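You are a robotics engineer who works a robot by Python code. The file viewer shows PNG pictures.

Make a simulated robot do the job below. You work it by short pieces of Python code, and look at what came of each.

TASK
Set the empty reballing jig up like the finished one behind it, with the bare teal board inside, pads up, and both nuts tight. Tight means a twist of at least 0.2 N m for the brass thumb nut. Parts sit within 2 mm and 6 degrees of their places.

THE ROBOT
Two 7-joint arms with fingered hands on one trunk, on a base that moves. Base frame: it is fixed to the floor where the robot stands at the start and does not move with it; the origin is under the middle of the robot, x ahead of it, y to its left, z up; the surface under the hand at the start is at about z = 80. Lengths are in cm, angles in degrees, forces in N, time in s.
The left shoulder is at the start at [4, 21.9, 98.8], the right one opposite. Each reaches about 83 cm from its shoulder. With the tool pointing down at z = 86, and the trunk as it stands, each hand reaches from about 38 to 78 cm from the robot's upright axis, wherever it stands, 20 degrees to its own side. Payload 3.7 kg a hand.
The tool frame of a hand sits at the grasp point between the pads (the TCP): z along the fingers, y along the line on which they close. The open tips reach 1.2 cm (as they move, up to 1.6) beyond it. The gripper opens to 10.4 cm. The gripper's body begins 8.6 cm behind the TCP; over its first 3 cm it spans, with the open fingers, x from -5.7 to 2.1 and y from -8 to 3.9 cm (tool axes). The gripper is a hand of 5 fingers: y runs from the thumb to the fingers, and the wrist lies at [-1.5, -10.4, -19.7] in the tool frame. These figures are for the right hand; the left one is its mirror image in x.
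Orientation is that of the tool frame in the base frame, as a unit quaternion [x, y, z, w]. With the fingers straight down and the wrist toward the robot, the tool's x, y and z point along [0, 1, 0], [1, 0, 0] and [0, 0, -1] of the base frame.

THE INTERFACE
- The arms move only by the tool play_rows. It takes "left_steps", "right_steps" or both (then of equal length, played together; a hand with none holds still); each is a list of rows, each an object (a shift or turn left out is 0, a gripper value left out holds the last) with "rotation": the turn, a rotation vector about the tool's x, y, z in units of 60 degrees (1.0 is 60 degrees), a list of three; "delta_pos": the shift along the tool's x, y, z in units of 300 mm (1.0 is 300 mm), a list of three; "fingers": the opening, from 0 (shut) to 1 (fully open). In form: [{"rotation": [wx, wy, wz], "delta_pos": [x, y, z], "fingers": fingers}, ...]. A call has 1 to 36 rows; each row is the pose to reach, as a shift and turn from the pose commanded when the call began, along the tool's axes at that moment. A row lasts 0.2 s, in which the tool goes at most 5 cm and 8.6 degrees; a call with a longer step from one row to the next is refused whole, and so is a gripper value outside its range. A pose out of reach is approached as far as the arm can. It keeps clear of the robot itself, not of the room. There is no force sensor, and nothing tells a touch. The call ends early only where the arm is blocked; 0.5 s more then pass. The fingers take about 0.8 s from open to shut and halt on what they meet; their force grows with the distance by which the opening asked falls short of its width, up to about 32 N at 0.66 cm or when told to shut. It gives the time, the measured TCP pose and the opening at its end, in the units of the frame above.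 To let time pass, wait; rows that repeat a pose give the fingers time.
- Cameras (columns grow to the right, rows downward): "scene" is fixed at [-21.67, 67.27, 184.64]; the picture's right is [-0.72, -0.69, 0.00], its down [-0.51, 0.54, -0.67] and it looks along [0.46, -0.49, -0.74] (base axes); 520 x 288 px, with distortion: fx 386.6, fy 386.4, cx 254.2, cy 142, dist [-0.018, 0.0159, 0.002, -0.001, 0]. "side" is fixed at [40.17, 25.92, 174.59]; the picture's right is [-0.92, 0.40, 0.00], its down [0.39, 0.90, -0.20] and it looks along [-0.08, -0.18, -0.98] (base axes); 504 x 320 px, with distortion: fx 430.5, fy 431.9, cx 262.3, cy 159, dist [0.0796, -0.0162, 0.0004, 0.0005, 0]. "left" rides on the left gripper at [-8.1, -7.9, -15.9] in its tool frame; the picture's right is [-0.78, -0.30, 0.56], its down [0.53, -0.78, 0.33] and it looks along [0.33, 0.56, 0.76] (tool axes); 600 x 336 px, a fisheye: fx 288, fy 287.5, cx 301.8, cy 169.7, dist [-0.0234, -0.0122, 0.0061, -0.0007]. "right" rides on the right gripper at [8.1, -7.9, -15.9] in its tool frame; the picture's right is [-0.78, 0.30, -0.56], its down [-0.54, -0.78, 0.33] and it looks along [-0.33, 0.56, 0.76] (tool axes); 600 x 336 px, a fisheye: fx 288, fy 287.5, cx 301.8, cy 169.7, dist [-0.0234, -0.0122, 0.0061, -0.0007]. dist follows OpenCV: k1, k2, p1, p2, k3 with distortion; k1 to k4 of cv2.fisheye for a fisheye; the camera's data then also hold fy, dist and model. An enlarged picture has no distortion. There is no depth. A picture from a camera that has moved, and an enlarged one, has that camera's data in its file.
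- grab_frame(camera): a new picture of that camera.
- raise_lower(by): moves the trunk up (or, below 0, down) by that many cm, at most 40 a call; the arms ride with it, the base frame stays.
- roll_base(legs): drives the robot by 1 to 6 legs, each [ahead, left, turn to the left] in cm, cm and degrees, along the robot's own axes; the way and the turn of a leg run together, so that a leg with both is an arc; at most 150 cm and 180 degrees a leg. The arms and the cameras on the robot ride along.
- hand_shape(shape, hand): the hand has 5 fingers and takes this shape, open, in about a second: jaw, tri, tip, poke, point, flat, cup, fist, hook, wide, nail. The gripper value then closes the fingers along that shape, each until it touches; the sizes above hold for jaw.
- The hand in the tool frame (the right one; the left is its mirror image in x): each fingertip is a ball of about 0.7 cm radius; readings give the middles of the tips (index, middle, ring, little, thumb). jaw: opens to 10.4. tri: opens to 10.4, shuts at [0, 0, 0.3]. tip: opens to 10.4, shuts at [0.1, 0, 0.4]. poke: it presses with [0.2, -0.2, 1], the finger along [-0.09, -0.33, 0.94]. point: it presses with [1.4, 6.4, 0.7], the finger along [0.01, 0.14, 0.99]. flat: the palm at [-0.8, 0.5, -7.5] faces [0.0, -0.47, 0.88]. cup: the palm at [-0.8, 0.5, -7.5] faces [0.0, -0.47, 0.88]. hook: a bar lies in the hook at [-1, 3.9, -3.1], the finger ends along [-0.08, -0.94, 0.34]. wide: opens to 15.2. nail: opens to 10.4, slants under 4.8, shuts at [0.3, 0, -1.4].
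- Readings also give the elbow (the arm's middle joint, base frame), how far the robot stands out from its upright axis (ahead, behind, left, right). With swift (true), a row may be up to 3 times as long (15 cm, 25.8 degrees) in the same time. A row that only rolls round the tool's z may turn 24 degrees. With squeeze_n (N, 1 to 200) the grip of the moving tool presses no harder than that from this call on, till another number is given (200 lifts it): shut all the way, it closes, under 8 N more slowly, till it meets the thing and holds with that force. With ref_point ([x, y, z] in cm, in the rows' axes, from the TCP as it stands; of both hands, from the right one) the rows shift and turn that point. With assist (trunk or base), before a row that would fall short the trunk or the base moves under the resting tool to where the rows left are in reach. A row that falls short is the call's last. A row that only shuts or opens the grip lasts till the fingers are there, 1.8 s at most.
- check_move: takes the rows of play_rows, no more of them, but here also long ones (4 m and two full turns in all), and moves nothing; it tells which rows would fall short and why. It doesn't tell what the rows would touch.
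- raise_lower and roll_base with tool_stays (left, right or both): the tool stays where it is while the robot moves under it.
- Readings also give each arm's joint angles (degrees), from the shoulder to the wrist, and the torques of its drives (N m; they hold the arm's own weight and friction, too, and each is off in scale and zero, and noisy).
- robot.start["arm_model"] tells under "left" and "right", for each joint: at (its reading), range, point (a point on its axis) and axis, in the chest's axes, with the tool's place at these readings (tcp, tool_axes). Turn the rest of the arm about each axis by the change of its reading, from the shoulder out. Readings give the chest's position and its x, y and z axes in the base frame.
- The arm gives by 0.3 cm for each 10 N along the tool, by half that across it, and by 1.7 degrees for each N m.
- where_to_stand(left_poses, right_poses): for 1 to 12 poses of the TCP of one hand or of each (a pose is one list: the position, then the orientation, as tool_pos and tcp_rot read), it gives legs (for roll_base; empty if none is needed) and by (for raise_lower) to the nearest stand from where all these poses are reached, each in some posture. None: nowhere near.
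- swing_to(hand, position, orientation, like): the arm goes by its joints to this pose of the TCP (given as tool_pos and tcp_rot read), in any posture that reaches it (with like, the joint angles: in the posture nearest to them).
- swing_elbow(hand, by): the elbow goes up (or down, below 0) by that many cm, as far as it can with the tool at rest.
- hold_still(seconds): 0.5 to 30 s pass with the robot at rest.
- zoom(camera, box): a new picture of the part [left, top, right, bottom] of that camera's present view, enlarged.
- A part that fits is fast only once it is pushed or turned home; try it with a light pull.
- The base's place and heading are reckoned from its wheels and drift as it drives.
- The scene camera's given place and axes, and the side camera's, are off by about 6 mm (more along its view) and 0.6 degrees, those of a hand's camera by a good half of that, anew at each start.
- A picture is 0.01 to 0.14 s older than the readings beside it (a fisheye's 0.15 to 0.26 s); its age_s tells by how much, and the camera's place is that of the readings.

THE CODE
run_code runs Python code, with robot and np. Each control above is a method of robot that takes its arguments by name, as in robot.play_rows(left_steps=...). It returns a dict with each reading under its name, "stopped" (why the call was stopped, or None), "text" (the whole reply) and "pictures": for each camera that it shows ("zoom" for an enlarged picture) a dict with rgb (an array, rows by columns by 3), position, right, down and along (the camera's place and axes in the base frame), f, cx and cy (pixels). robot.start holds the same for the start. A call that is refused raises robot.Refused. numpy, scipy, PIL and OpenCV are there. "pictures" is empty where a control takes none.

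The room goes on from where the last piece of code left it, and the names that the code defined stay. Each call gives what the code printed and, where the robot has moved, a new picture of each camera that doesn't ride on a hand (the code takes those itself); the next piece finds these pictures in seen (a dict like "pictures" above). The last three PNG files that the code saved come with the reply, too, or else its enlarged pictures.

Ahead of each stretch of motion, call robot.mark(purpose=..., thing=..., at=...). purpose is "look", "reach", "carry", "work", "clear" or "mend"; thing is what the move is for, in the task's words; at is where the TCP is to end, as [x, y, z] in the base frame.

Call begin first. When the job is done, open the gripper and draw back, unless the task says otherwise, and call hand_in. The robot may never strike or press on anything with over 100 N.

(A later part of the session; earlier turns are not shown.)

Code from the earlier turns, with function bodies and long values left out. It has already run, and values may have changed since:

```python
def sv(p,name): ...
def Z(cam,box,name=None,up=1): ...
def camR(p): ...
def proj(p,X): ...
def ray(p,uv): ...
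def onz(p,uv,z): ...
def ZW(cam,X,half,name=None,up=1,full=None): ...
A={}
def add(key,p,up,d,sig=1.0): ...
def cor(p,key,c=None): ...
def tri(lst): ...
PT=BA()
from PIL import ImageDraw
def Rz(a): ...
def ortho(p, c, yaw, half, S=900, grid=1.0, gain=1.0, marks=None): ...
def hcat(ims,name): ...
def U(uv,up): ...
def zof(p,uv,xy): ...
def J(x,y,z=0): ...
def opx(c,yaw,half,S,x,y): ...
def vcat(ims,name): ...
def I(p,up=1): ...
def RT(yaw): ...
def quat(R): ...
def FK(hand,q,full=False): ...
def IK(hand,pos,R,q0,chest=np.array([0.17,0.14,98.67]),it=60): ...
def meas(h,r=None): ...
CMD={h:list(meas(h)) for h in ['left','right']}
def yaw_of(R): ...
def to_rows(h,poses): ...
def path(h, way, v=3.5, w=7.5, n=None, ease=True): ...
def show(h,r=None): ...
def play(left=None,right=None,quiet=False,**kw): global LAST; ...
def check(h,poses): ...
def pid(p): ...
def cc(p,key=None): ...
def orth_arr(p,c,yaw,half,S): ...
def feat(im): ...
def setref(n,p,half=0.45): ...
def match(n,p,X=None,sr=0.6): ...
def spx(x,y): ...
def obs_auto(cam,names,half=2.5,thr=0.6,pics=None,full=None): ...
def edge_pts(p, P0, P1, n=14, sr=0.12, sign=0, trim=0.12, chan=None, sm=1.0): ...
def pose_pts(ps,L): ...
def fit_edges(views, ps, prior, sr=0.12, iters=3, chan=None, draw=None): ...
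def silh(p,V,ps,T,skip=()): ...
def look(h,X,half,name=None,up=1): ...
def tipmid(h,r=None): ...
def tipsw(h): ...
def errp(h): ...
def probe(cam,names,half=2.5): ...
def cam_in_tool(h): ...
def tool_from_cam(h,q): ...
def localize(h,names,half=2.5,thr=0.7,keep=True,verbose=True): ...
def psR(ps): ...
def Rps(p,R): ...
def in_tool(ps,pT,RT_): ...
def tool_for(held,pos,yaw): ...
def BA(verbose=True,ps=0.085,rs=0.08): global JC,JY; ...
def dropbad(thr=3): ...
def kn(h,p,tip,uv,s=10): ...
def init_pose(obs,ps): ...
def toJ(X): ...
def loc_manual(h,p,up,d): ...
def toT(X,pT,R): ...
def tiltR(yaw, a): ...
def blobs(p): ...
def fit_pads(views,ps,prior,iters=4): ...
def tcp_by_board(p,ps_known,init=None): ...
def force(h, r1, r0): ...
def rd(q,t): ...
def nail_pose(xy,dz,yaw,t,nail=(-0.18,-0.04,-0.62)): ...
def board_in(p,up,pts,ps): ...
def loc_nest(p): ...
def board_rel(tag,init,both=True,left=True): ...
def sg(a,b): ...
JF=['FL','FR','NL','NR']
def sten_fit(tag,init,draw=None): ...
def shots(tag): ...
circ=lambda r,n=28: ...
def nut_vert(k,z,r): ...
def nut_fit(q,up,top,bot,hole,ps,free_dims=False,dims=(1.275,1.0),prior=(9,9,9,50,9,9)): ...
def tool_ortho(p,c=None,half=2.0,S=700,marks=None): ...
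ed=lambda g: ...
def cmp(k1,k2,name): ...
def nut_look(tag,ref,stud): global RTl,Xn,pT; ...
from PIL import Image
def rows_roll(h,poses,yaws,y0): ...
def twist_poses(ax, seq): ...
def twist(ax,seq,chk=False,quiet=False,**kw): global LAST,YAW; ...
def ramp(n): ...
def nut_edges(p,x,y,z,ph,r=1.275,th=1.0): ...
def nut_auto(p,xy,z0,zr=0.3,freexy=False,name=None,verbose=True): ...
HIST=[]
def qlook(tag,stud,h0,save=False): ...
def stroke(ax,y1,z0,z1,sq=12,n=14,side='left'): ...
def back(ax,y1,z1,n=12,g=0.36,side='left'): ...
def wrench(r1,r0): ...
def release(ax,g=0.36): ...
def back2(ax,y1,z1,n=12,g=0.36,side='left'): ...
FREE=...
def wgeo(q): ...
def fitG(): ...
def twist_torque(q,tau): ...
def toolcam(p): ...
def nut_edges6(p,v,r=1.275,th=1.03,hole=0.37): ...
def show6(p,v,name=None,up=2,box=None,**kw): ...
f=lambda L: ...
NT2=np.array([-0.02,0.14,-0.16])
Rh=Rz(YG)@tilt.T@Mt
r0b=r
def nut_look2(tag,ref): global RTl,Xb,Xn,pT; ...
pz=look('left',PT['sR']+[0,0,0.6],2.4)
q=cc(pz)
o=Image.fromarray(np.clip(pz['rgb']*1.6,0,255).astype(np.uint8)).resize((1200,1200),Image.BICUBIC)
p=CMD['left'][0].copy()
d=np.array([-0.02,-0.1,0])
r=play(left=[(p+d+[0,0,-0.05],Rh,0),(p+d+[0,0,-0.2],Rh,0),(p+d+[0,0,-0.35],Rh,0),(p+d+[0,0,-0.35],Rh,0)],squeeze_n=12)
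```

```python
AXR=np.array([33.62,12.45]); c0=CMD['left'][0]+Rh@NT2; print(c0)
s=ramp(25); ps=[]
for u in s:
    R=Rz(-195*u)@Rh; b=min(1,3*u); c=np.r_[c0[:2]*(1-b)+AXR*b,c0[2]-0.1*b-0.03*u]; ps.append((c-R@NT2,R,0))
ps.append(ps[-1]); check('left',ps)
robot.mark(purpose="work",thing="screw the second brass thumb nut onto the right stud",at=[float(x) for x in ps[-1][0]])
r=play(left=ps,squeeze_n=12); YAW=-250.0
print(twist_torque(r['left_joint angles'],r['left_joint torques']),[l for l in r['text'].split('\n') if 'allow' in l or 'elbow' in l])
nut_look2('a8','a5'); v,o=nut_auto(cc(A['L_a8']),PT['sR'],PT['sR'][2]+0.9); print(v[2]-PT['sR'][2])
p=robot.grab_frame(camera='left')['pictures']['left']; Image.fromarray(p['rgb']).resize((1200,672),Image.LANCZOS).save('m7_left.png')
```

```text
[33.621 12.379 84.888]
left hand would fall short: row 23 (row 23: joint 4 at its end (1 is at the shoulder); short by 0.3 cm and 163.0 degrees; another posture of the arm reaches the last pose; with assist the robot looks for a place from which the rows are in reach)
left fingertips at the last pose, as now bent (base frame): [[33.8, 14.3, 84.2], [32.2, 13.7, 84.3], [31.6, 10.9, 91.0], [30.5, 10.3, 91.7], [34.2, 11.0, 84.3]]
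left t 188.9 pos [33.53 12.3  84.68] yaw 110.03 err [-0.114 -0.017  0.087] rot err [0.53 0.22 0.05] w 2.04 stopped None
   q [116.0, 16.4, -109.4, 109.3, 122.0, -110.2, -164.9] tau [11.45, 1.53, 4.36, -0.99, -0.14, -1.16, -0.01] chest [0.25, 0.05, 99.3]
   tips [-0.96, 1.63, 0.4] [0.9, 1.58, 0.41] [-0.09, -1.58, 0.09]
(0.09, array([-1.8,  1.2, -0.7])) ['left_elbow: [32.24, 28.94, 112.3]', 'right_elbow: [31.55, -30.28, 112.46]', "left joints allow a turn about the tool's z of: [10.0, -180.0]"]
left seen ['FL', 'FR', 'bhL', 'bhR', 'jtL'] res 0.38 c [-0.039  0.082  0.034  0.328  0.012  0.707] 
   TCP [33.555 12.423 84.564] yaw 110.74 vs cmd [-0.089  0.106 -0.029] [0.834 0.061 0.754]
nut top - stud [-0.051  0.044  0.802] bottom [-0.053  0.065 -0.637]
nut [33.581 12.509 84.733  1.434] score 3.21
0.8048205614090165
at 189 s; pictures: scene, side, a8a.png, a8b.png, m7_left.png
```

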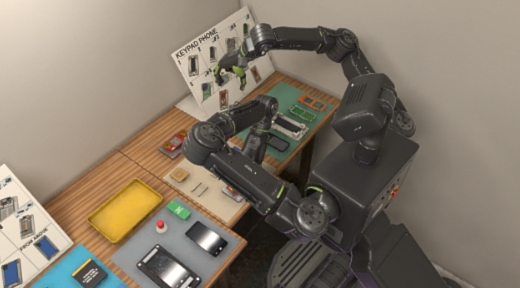

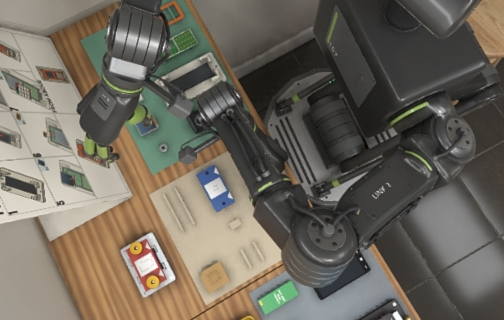

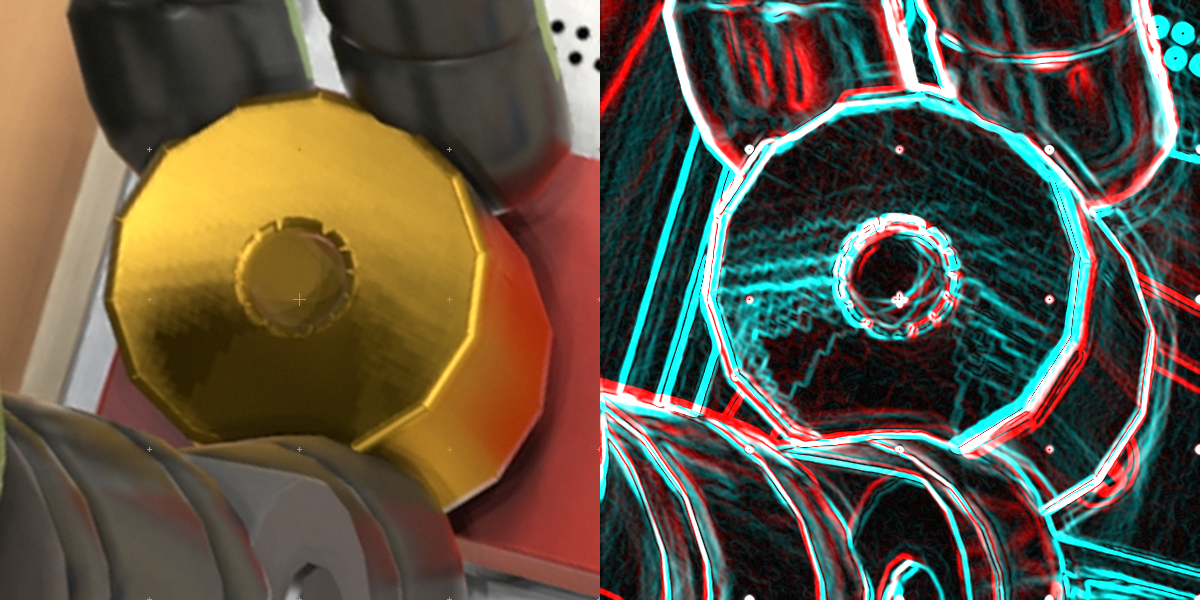

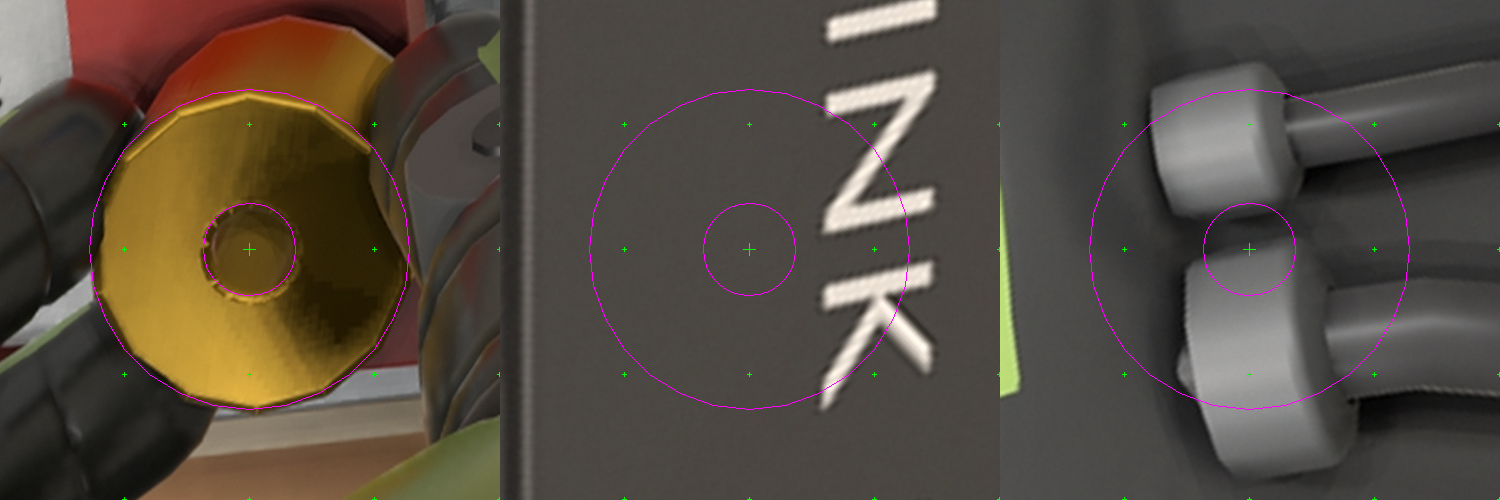

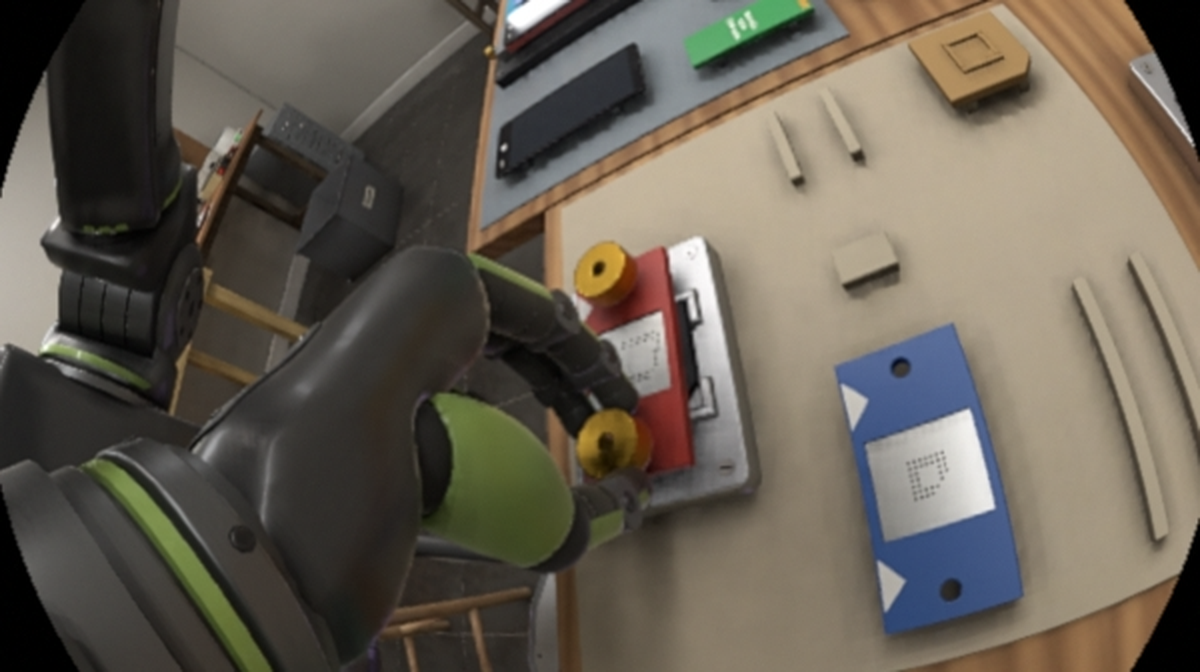

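```python
robot.mark(purpose="work",thing="wind the hand back for the next turn of the right nut",at=[33.68,12.43,84.55])
p=CMD['left'][0].copy(); pl=twist_poses(AXR,[(-244,84.58,0.37)])[0]
r=play(left=[(p,CMD['left'][1],0.37),pl],quiet=True); YAW=-244.0
s=ramp(12); seq=[(-244+189*u,84.58-0.02*u,0.37) for u in s]; seq.append(seq[-1])
twist(AXR,seq,chk=True)
```

```text
every row is in reach
left fingertips at the last pose, as now bent (base frame): [[34.4, 9.9, 84.1], [35.8, 10.8, 84.2], [35.3, 14.5, 90.0], [36.2, 15.3, 90.7], [32.1, 14.7, 84.3]]
at 191 s; pictures: scene, side
```

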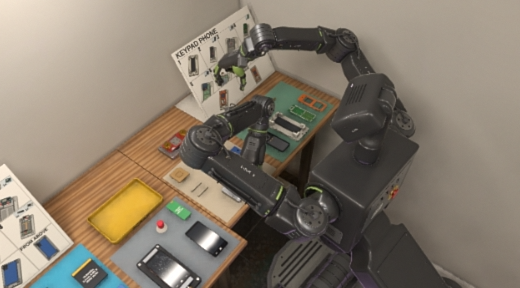

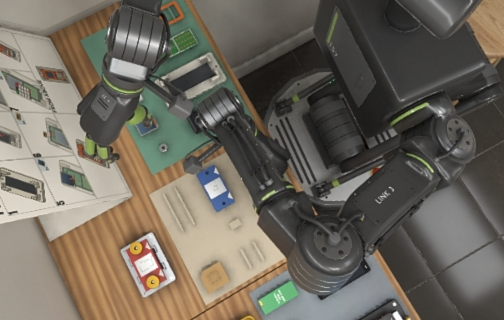

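```python
r=twist(AXR,seq,quiet=True); print(r['left_joint angles'],[l for l in r['text'].split('\n') if 'allow' in l])
h,o1=qlook('b1','sR',0.88)
if not r['stopped']:
    z=CMD['left'][0][2]
    r=stroke(AXR,-245,z,z-0.05,side='right'); print(r['left_joint angles'],twist_torque(r['left_joint angles'],r['left_joint torques']),r['left_width'])
    hh,o2=qlook('b1e','sR',0.83)
    r=back(AXR,-55,z-0.05,side='right'); h,o3=qlook('b2','sR',0.83)
    hcat([o.resize((450,450)) for o in (o1,o2,o3)],'sb1.png')
```

```text
[135.1, 58.2, -127.9, 138.8, 92.1, -40.5, 23.8] ["left joints allow a turn about the tool's z of: [210.0, -10.0]"]
  b1 h 0.885 ph 2.2  TCP-cmd [-0.    0.02 -0.03] yaw -55.0 tau [8.4, -4.33, 5.72, -2.24, -0.09, 0.64, 0.0] w 4.01 t 193.6
[115.0, 18.9, -107.9, 110.5, 122.1, -108.8, -159.6] (-0.07, array([-0. ,  1.4, -0.7])) 1.94
  b1e h 0.768 ph 13.2  TCP-cmd [-0.11  0.13 -0.07] yaw 115.0 tau [12.56, 0.52, 5.34, -1.68, 0.38, -1.04, 0.06] w 1.94 t 198.4
  b2 h 0.841 ph 19.6  TCP-cmd [ 0.02  0.06 -0.11] yaw -55.1 tau [8.82, -4.34, 5.91, -2.13, -0.16, 0.69, 0.03] w 3.95 t 202.2
at 202 s; pictures: scene, side, sb1.png
```

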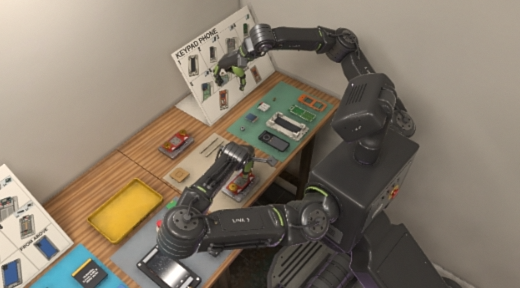

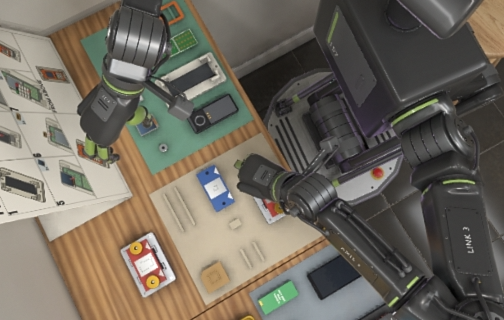

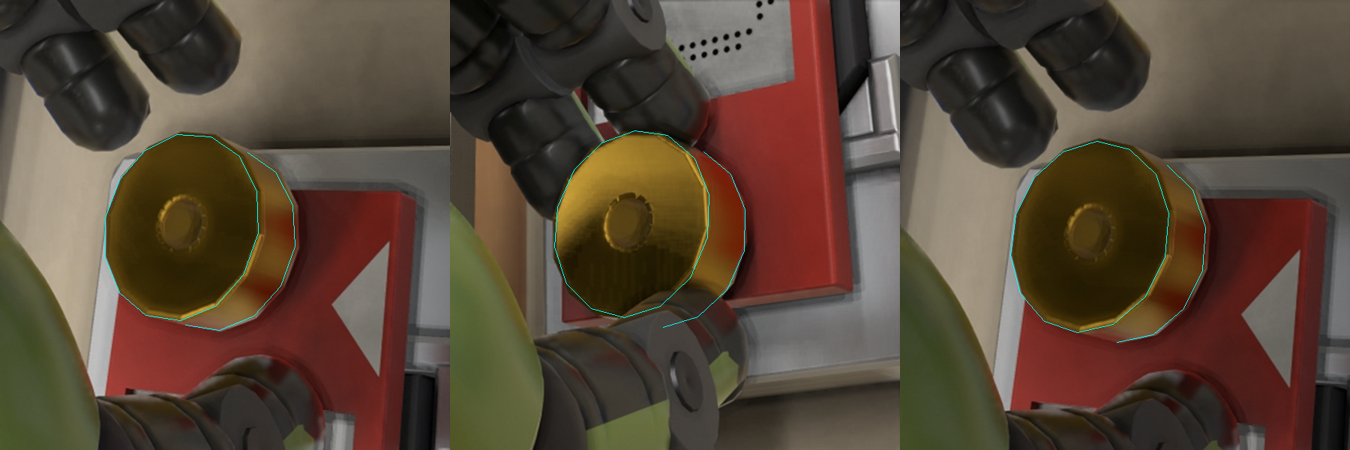

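```python
hprev=0.841; ims=[]; AXR=np.array([33.63,12.43])
for k in range(4):
    z=CMD['left'][0][2]
    r=stroke(AXR,-245,z,z-0.04,side='right'); tq=twist_torque(r['left_joint angles'],r['left_joint torques']); print('stroke',tq,'w',r['left_width'],'thumb',r['left_fingertips'][4])
    if r['stopped'] or tq[0]>0.18: break
    r=back(AXR,-55,z-0.025,side='right'); h,o=qlook('b%d'%(3+k),'sR',hprev-0.05); ims.append(o.resize((400,400)))
    if r['stopped'] or hprev-h<0.015: break
    hprev=h
hcat(ims,'sb2.png')
```

```text
stroke (-0.05, array([-5.2,  2.8, -1.9])) w 1.59 thumb [0.01, -1.84, 0.28]
  b3 h 0.786 ph 16.5  TCP-cmd [ 0.03  0.15 -0.04] yaw -55.0 tau [8.82, -4.22, 5.73, -1.63, -0.11, 0.66, -0.04] w 3.78 t 210.4
stroke (0.08, array([-3. ,  2.1, -1.4])) w 1.55 thumb [0.02, -1.82, 0.26]
  b4 h 0.747 ph 15.1  TCP-cmd [ 0.02  0.08 -0.04] yaw -55.0 tau [8.47, -3.63, 5.5, -1.95, -0.23, 0.72, -0.05] w 3.66 t 218.5
stroke (-0.1, array([-1.6,  1.9, -1.1])) w 1.78 thumb [-0.04, -1.8, 0.25]
  b5 h 0.697 ph 11.8  TCP-cmd [ 0.06  0.05 -0.09] yaw -55.0 tau [8.72, -3.33, 5.51, -1.52, -0.14, 0.67, -0.01] w 3.84 t 227.0
stroke (-0.01, array([-3.7,  0. , -0.3])) w 1.69 thumb [0.02, -1.78, 0.3]
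  b6 h 0.644 ph 11.9  TCP-cmd [ 0.02  0.08 -0.06] yaw -55.0 tau [7.95, -4.09, 5.64, -2.04, -0.29, 0.86, 0.05] w 3.81 t 235.2
at 235 s; pictures: scene, side, sb2.png
```

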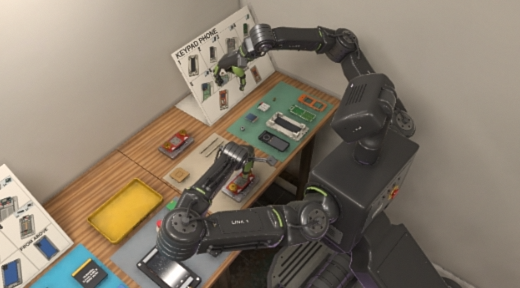

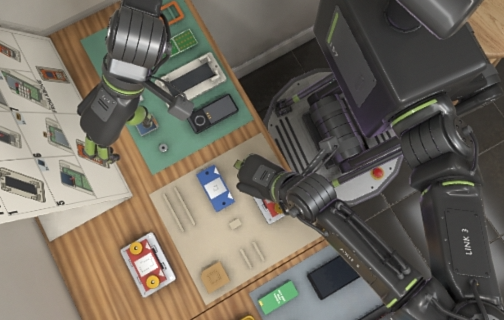

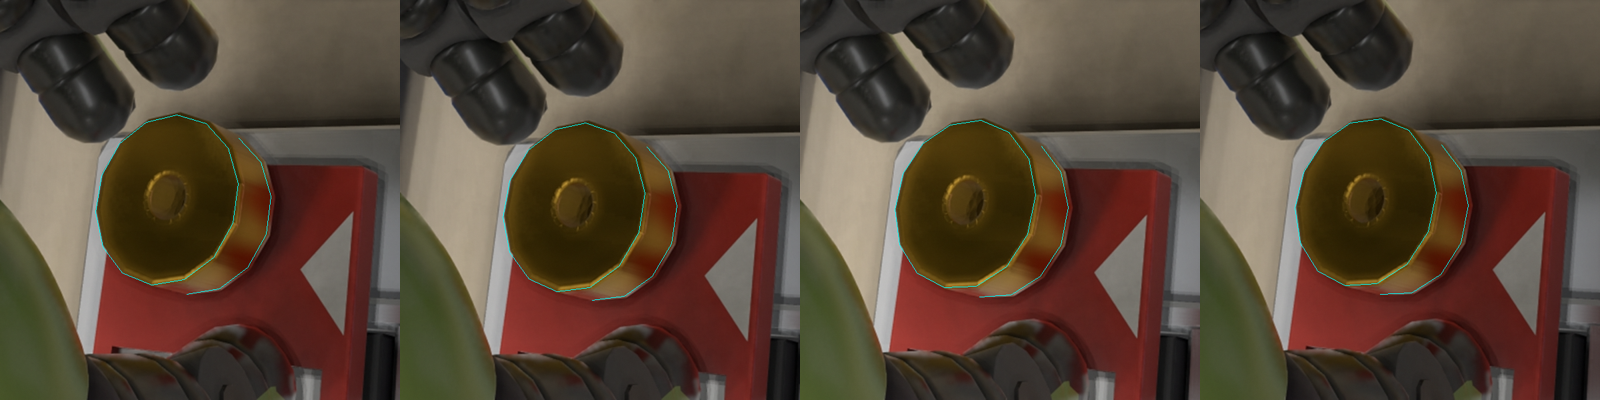

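```python
ims=[]; free=True; ph0=11.9; y0=YAW
for k,y1 in enumerate([-160,-245]):
    z=CMD['left'][0][2]; r=stroke(AXR,y1,z,z-0.015,n=8,side='right'); tq=twist_torque(r['left_joint angles'],r['left_joint torques'])
    hh,o=qlook('b7_%d'%k,'sR',0.6); ims.append(o.resize((450,450))); print('   ',tq,'expected ph %.1f'%((ph0+y1-y0)%(360/14)), r['left_fingertips'][0],r['left_fingertips'][1],r['left_fingertips'][4])
    if r['stopped'] or tq[0]>0.14: free=False; break
if free:
    r=back(AXR,-55,84.42,side='right'); h,o=qlook('b7','sR',0.6); ims.append(o.resize((450,450)))
hcat(ims,'sb3.png')
```

```text
b7_0 h 0.667 ph 20.7  TCP-cmd [-0.14 -0.01 -0.04] yaw -160.2 tau [12.79, -0.31, 6.33, -1.05, 0.87, -1.23, 0.17] w 1.58 t 238.1
    (0.0, array([-5. ,  0.7, -0.7])) expected ph 9.8 [-0.84, 1.5, 0.55] [0.89, 1.24, 0.34] [-0.03, -1.82, 0.34]
  b7_1 h 0.486 ph 12.9  TCP-cmd [-0.25  0.13 -0.13] yaw 115.5 tau [13.04, 0.67, 4.93, -2.63, -0.84, -1.19, 0.11] w 1.59 t 240.1
    (0.08, array([-5.3, -0. , -0.4])) expected ph 1.9 [-0.84, 1.5, 0.55] [0.89, 1.24, 0.34] [-0.11, -1.8, 0.27]
  b7 h 0.600 ph 16.5  TCP-cmd [ 0.09  0.11 -0.1 ] yaw -55.1 tau [8.69, -4.1, 6.02, -1.65, -0.18, 0.74, -0.12] w 3.77 t 244.0
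at 244 s; pictures: scene, side, sb3.png
```

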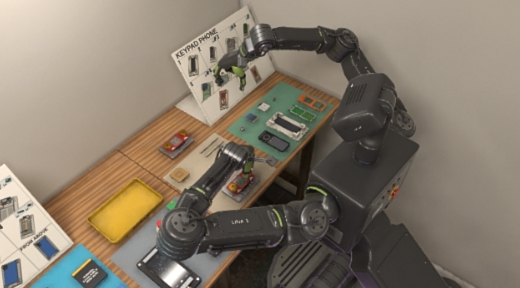

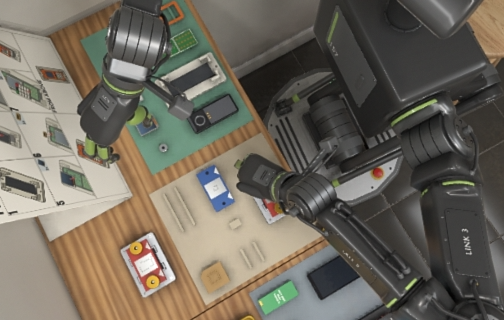

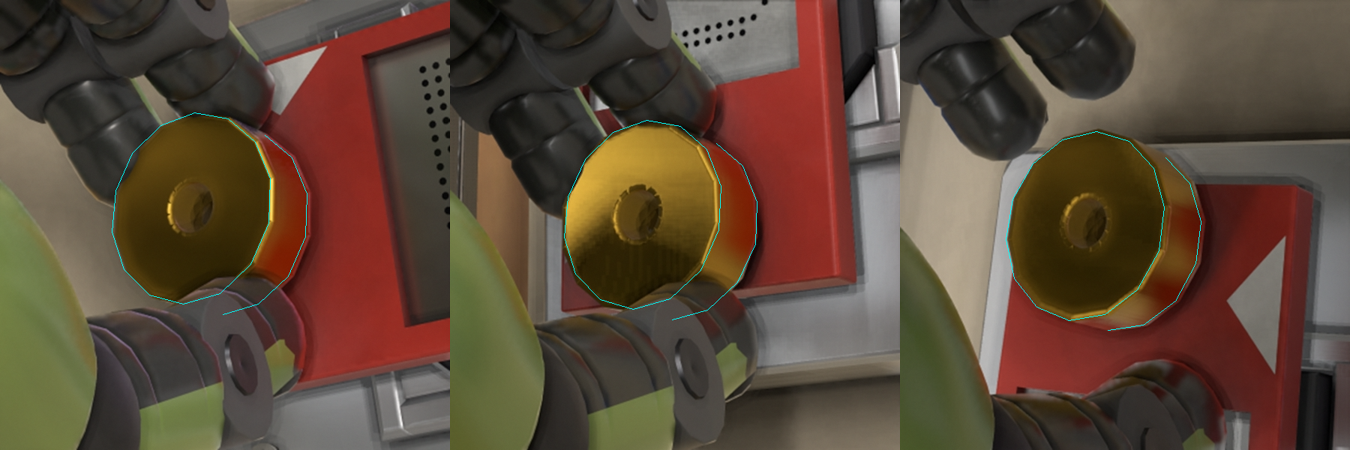

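```python
ims=[]; ph0=16.5; y0=YAW
for k,y1 in enumerate([-100,-135,-170,-205,-240]):
    z=CMD['left'][0][2]; r=stroke(AXR,y1,z,z-0.006,n=5 if k==0 else 4,sq=14,side='right'); tq=twist_torque(r['left_joint angles'],r['left_joint torques'])
    hh,o=qlook('b8_%d'%k,'sR',0.57); ims.append(o.resize((320,320))); print('   ',tq,'expected ph %.1f'%((ph0+y1-y0)%(360/14)), r['left_fingertips'][0],r['left_fingertips'][1],r['left_fingertips'][4])
    if r['stopped'] or tq[0]>0.14 or r['left_fingertips'][4][0]<-0.33: break
hcat(ims,'sb4.png')
```

```text
b8_0 h 0.605 ph 3.4  TCP-cmd [ 0.04 -0.01 -0.08] yaw -100.0 tau [9.67, -2.92, 5.96, 0.02, 1.1, -0.24, 0.17] w 1.67 t 246.4
    (-0.05, array([-4.4, -0.5, -0.1])) expected ph 22.9 [-0.9, 1.52, 0.45] [0.82, 1.31, 0.45] [0.04, -1.89, 0.33]
  b8_1 h 0.644 ph 20.0  TCP-cmd [-0.06 -0.03 -0.05] yaw -133.5 tau [11.6, -1.43, 6.29, 0.09, 1.14, -0.89, 0.16] w 1.64 t 247.6
    (0.0, array([-4.8,  0.4, -0.6])) expected ph 13.6 [-0.9, 1.52, 0.45] [0.82, 1.31, 0.45] [0.03, -1.85, 0.33]
  b8_2 h 0.605 ph 10.3  TCP-cmd [-0.13 -0.11 -0.1 ] yaw -169.0 tau [12.72, -0.22, 5.88, -0.48, 1.23, -1.19, 0.1] w 1.61 t 248.7
    (0.07, array([-3.6,  2.7, -1.7])) expected ph 4.4 [-0.85, 1.39, 0.39] [0.82, 1.31, 0.45] [0.08, -1.78, 0.34]
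  b8_3 h 0.551 ph 0.7  TCP-cmd [-0.23  0.07 -0.1 ] yaw 155.2 tau [13.14, 0.35, 5.65, -1.7, 0.13, -1.32, 0.07] w 1.6 t 249.8
    (0.08, array([-4. ,  0.5, -0.6])) expected ph 20.8 [-0.85, 1.39, 0.39] [0.81, 1.19, 0.33] [0.08, -1.78, 0.34]
  b8_4 h 0.448 ph 22.8  TCP-cmd [-0.24  0.13 -0.11] yaw 119.7 tau [12.46, 0.8, 4.87, -2.52, -0.56, -1.42, 0.14] w 1.58 t 251.1
    (0.04, array([-4.7,  1.1, -0.9])) expected ph 11.5 [-0.92, 1.46, 0.32] [0.91, 1.16, 0.42] [-0.11, -1.77, 0.28]
at 251 s; pictures: scene, side, sb4.png
```

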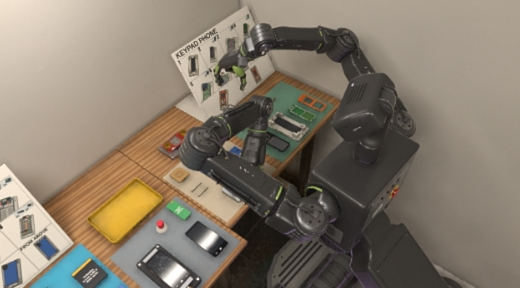

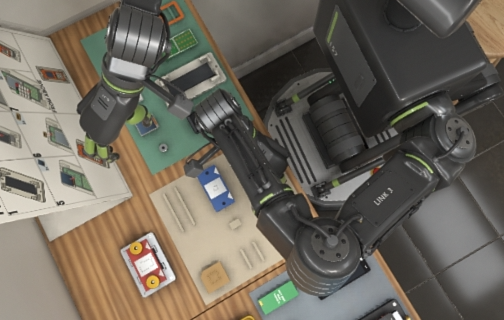

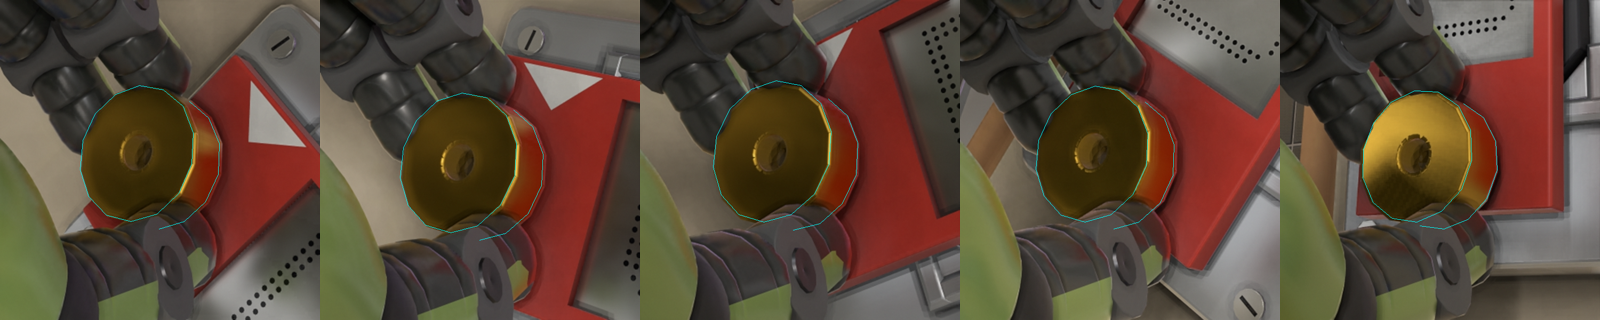

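```python
AXR=np.array([33.63,12.46])
r=back2(AXR,-62,84.42,side='right'); h,o=qlook('b9','sR',0.56); ims=[o.resize((450,450))]
FREE.append((r['left_joint angles'],r['left_joint torques'][4:])); rop=r
ph0=HIST[-1][3]; y0=YAW
z=CMD['left'][0][2]; r=stroke(AXR,-87,z,z-0.005,n=4,sq=18,side='right'); tq=twist_torque(r['left_joint angles'],r['left_joint torques'])
hh,o=qlook('b9_0','sR',0.56); ims.append(o.resize((450,450))); print('   ',tq,'expected ph %.1f'%((ph0+YAW-y0)%(360/14)), r['left_fingertips'][0],r['left_fingertips'][1],r['left_fingertips'][4])
hcat(ims,'sb5.png')
```

```text
wrench by hand [ 3.08  3.77 -0.72  0.01  0.   -0.07] free tau [12.59, 0.55, 5.65, -1.87, 0.27, -0.72, 0.02]
  b9 h 0.571 ph 23.1  TCP-cmd [-0.03  0.07 -0.03] yaw -63.8 tau [9.17, -3.22, 5.49, -1.58, -0.17, 0.87, 0.06] w 3.77 t 255.4
  b9_0 h 0.566 ph 9.0  TCP-cmd [-0.    0.07 -0.11] yaw -86.9 tau [10.06, -3.22, 6.52, -0.76, 0.73, 0.63, 0.1] w 1.54 t 257.5
    (-0.06, array([-1.8,  0.5, -0.4])) expected ph 23.8 [-0.86, 1.52, 0.47] [0.82, 1.32, 0.27] [-0.14, -1.61, 0.35]
at 258 s; pictures: scene, side, sb5.png
```

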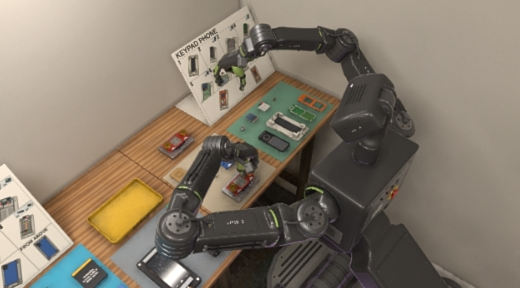

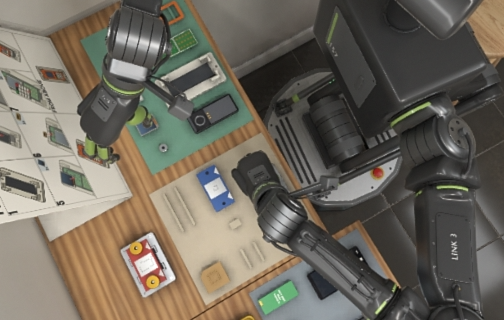

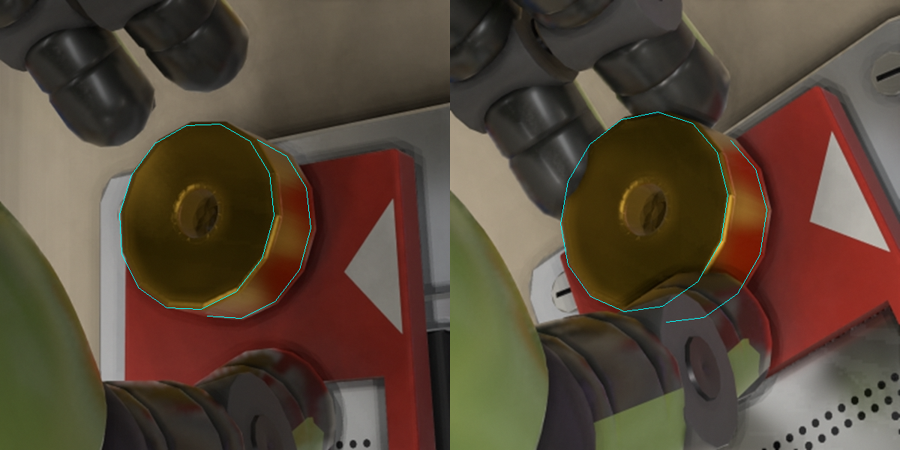

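```python
ims=[]; ph0=9.0; y0=YAW
for k in range(6):
    z=CMD['left'][0][2]; r=stroke(AXR,YAW-20,z,z-0.004,n=3,sq=18,side='right'); tq=twist_torque(r['left_joint angles'],r['left_joint torques'])
    hh,o=qlook('b10_%d'%k,'sR',0.56); ims.append(o.resize((320,320))); print('   ',tq,'expected ph %.1f'%((ph0+YAW-y0)%(360/14)), r['left_fingertips'][0],r['left_fingertips'][1],r['left_fingertips'][4])
    if r['stopped'] or tq[0]>0.14 or r['left_fingertips'][4][0]<-0.36: break
hcat(ims,'sb6.png')
```

```text
b10_0 h 0.569 ph 19.0  TCP-cmd [ 0.02  0.06 -0.09] yaw -106.6 tau [10.06, -2.19, 6.67, -0.45, 0.88, -0.32, -0.03] w 1.54 t 258.6
    (0.15, array([-3.3, -0.8,  0.2])) expected ph 14.7 [-0.82, 1.61, 0.52] [1.01, 1.26, 0.31] [-0.22, -1.61, 0.32]
at 259 s; pictures: scene, side, sb6.png
```

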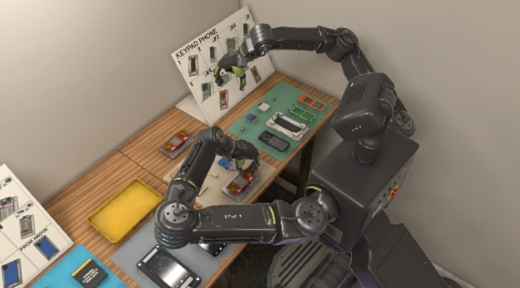

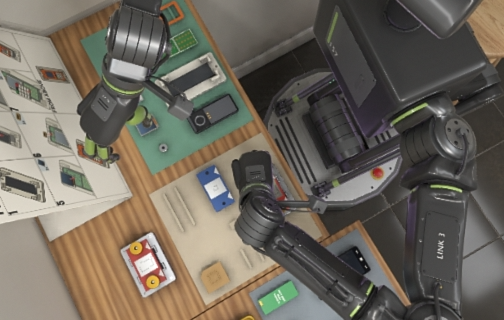

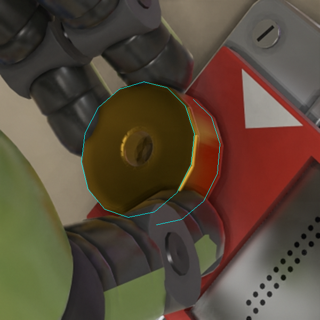

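```python
robot.mark(purpose="work",thing="tighten the brass thumb nut on the right stud",at=[33.65,12.4,84.4])
z=CMD['left'][0][2]; y=YAW
r=twist(AXR,[(y-3,z,0),(y-9,z,0),(y-16,z,0),(y-22,z,0),(y-22,z,0)],squeeze_n=26)
print(twist_torque(r['left_joint angles'],r['left_joint torques']))
hh,o=qlook('b11','sR',0.56)
A['C_b11']=look('scene',PT['sR']+[0,0,0],2.5)
hcat([ortho(cc(A[k]),PT['sR']+[0,0,0.56],0,1.6,400,gain=1.6) for k in ('L_b9_0','L_b10_0','L_b11','C_b11')],'sb7.png')
```

```text
left t 259.9 pos [33.74 12.59 84.3 ] yaw -128.79 err [ 0.113  0.205 -0.111] rot err [0.   0.   0.21] w 1.45 stopped None
   q [109.3, 48.3, -105.0, 111.7, 137.2, -72.6, -74.6] tau [11.73, -1.0, 6.19, 0.68, 0.93, -1.28, -0.05] chest [0.18, 0.0, 99.35]
   tips [-0.79, 1.61, 0.37] [1.08, 1.21, 0.29] [-0.32, -1.49, 0.2]
(0.28, array([-5.9, -1. ,  0.1]))
  b11 h 0.568 ph 0.5  TCP-cmd [ 0.05  0.05 -0.11] yaw -128.6 tau [11.73, -1.0, 6.19, 0.68, 0.93, -1.28, -0.05] w 1.45 t 259.9
at 260 s; pictures: scene, side, sb7.png
```

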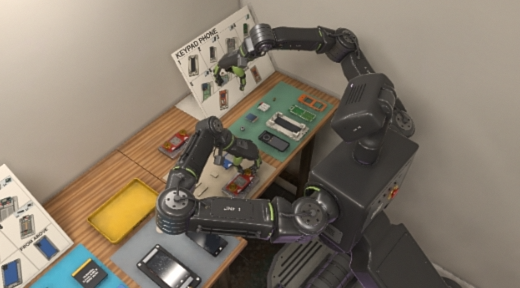

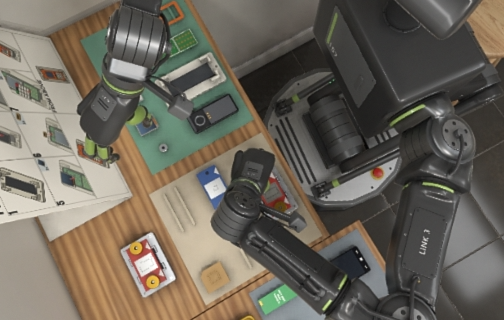

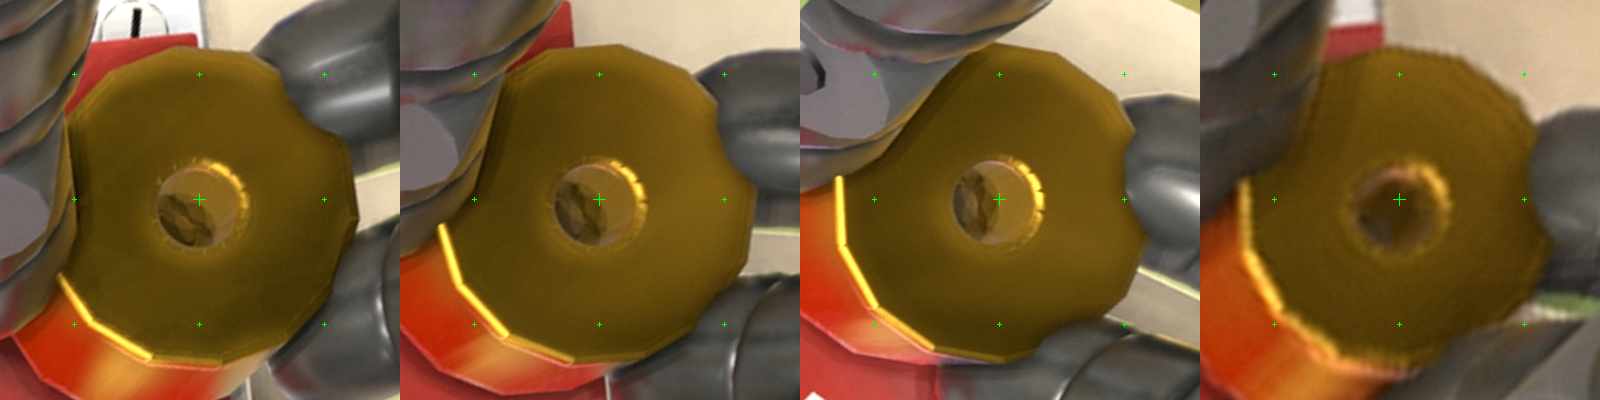

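```python
robot.mark(purpose="work",thing="tighten the brass thumb nut on the right stud",at=[33.65,12.4,84.4])
z=CMD['left'][0][2]; y=YAW
r=twist(AXR,[(y-3,z,0),(y-8,z,0),(y-12,z,0),(y-12,z,0)],squeeze_n=28)
print(twist_torque(r['left_joint angles'],r['left_joint torques']))
hh,o=qlook('b12','sR',0.56)
A['C_b12']=look('scene',PT['sR']+[0,0,0],2.5)
hcat([ortho(cc(A[k]),PT['sR']+[0,0,0.56],0,1.6,400,gain=1.6) for k in ('L_b11','L_b12','C_b11','C_b12')],'sb8.png')
```

```text
left t 260.8 pos [33.7  12.45 84.28] yaw -140.41 err [ 0.088  0.063 -0.131] rot err [0.   0.   0.59] w 1.37 stopped None
   q [108.4, 44.4, -104.2, 108.3, 138.9, -79.1, -84.0] tau [11.51, -1.47, 6.23, 0.11, 1.1, -1.48, -0.11] chest [0.24, 0.06, 99.25]
   tips [-0.79, 1.61, 0.37] [0.97, 1.19, 0.29] [-0.32, -1.61, 0.29]
(0.4, array([-6.1,  0.4, -0.7]))
  b12 h 0.596 ph 19.9  TCP-cmd [ 0.07 -0.   -0.08] yaw -138.9 tau [11.51, -1.47, 6.23, 0.11, 1.1, -1.48, -0.11] w 1.37 t 260.8
at 261 s; pictures: scene, side, sb8.png
```

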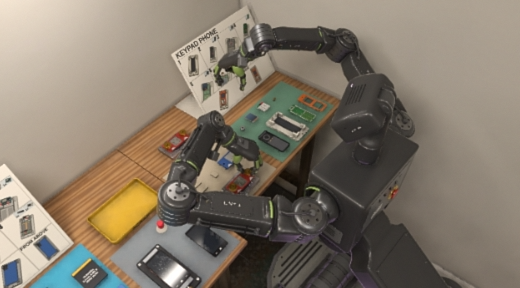

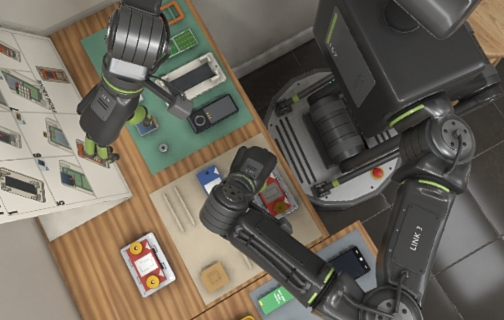

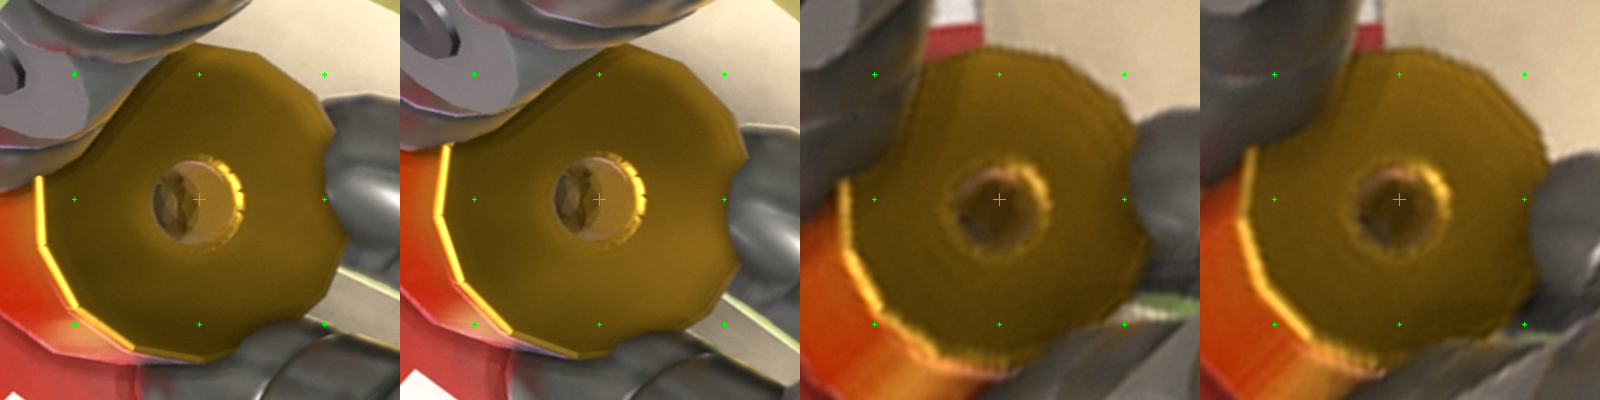

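```python
robot.mark(purpose="clear",thing="brass thumb nut on the right stud",at=[33.6,12.4,86.2])
r=release(AXR,0.37); print(twist_torque(r['left_joint angles'],r['left_joint torques']))
hh,o=qlook('b13','sR',0.56)
AXL=np.array([32.75,20.03]); YG=-100.0
gL=twist_poses(AXL,[(YG,84.40,0.36)])[0][0]; p=CMD['left'][0].copy()
way=[(p+[0,0,1.5],RT(YAW),0.37),(p+[-0.2,1.6,2.4],RT(YAW+9),0.37),(gL+[0.2,-1.6,2.4],RT(YG-9),0.37),(gL+[0,0,1.5],RT(YG),0.37),(gL,RT(YG),0.37)]
ps=path('left',way,v=1.6); ps.append(ps[-1])
for x in ps: print(np.round(x[0],2),round(yaw_of(x[1]),1))
robot.mark(purpose="reach",thing="brass thumb nut on the left stud",at=[float(x) for x in gL])
r=play(left=ps); YAW=YG; rop=r; print(twist_torque(r['left_joint angles'],r['left_joint torques']))
hh,o2=qlook('c0','sL',0.57); hcat([o,o2],'sc0.png')
```

```text
wrench by hand [-4.19  4.24  0.91  0.    0.01 -0.45] free tau [12.2, -1.53, 6.65, -1.28, 0.76, 0.1, 0.02]
(-0.05, array([ 0. , -0.2,  0.1]))
  b13 h 0.586 ph 18.9  TCP-cmd [-0.07  0.17 -0.11] yaw -141.0 tau [12.2, -1.53, 6.65, -1.28, 0.76, 0.1, 0.02] w 4.14 t 262.1
[33.61 12.39 85.14] -141.0
[33.59 12.55 86.21] -138.9
[33.4  14.08 86.81] -131.5
[33.26 15.46 86.81] -124.2
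[33.13 16.89 86.81] -116.8
[32.99 18.27 86.8 ] -109.5
[32.8 19.8 86.2] -102.1
[32.78 19.96 85.13] -100.0
[32.78 19.96 84.4 ] -100.0
[32.78 19.96 84.4 ] -100.0
left t 264.9 pos [32.62 20.12 84.36] yaw -100.33 err [-0.164  0.157 -0.04 ] rot err [ 0.36  0.2  -0.33] w 4.1 stopped None
   q [116.6, 69.8, -110.6, 121.6, 129.9, -67.0, -56.5] tau [8.95, -3.21, 6.67, -0.54, 0.62, 0.39, 0.04] chest [0.12, 0.07, 99.25]
   tips [-0.93, 2.72, 0.38] [0.79, 2.57, 0.3] [-0.01, -2.72, 0.2]
(-0.07, array([-0.2, -0.3,  0.1]))
  c0 h 0.577 ph 16.2  TCP-cmd [-0.07  0.05 -0.14] yaw -100.2 tau [8.95, -3.21, 6.67, -0.54, 0.62, 0.39, 0.04] w 4.1 t 264.9
at 265 s; pictures: scene, side, sc0.png
```

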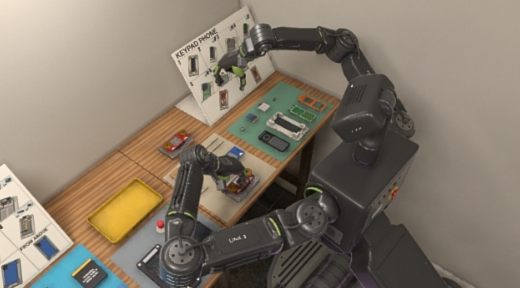

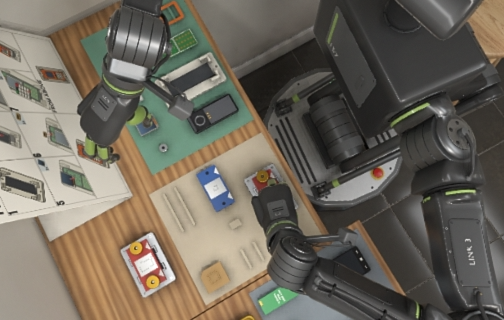

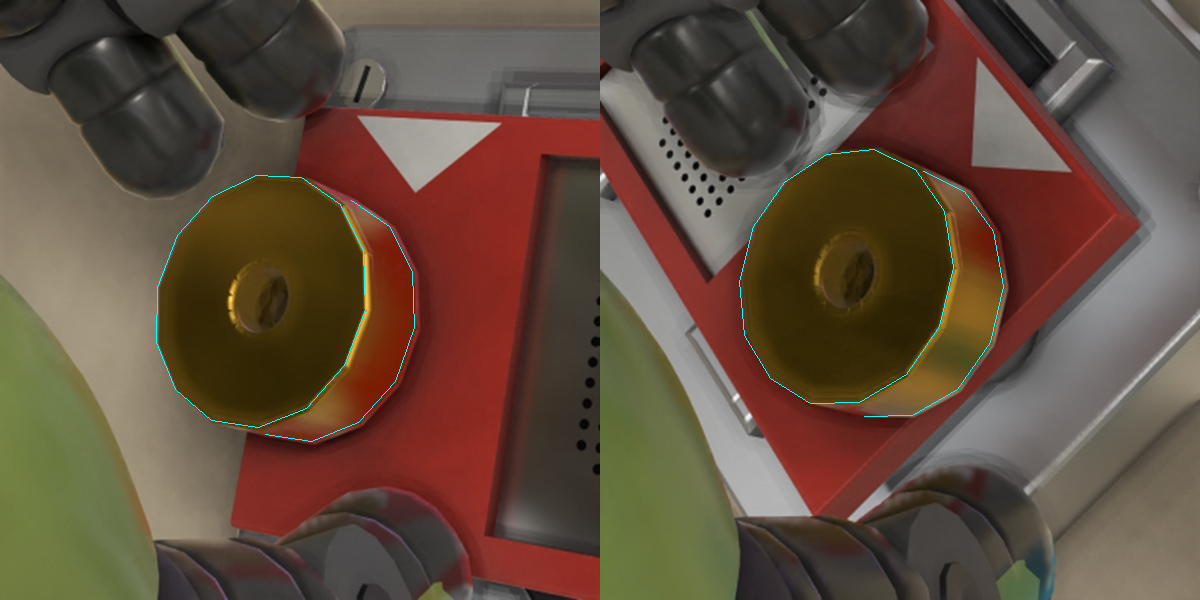

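```python
robot.mark(purpose="work",thing="tighten the brass thumb nut on the left stud",at=[32.7,20.05,84.4])
z=CMD['left'][0][2]; y=YAW
ps0=twist_poses(AXL,[(y,z,0),(y-3,z,0),(y-8,z,0),(y-13,z,0),(y-17,z,0),(y-17,z,0)])
ps=[(p+R@[-0.08*u,0,0],R,g) for (p,R,g),u in zip(ps0,[0,0.2,0.5,0.8,1,1])]
r=play(left=ps,squeeze_n=26); YAW=y-17
print(twist_torque(r['left_joint angles'],r['left_joint torques']))
hh,o=qlook('c1','sL',0.57)
A['C_c1']=look('scene',PT['sL']+[0,0,0],2.5)
hcat([ortho(cc(A[k]),PT['sL']+[0,0,0.57],0,1.6,400,gain=1.6) for k in ('L_c0','L_c1','C_z3','C_c1')],'sc1.png')
```

```text
left t 267.8 pos [32.62 20.17 84.35] yaw -116.82 err [-0.072  0.178 -0.05 ] rot err [0.14 0.08 0.18] w 1.76 stopped None
   q [112.9, 64.9, -107.6, 116.6, 134.6, -75.2, -71.7] tau [9.77, -2.73, 6.61, -0.25, 1.35, -0.56, 0.01] chest [0.2, 0.05, 99.25]
   tips [-0.94, 1.43, 0.36] [0.95, 1.41, 0.27] [-0.33, -1.62, 0.17]
(0.16, array([-3.9,  1.1, -0.9]))
  c1 h 0.595 ph 13.3  TCP-cmd [-0.03  0.04 -0.01] yaw -116.8 tau [9.77, -2.73, 6.61, -0.25, 1.35, -0.56, 0.01] w 1.76 t 267.8
at 268 s; pictures: scene, side, sc1.png
```

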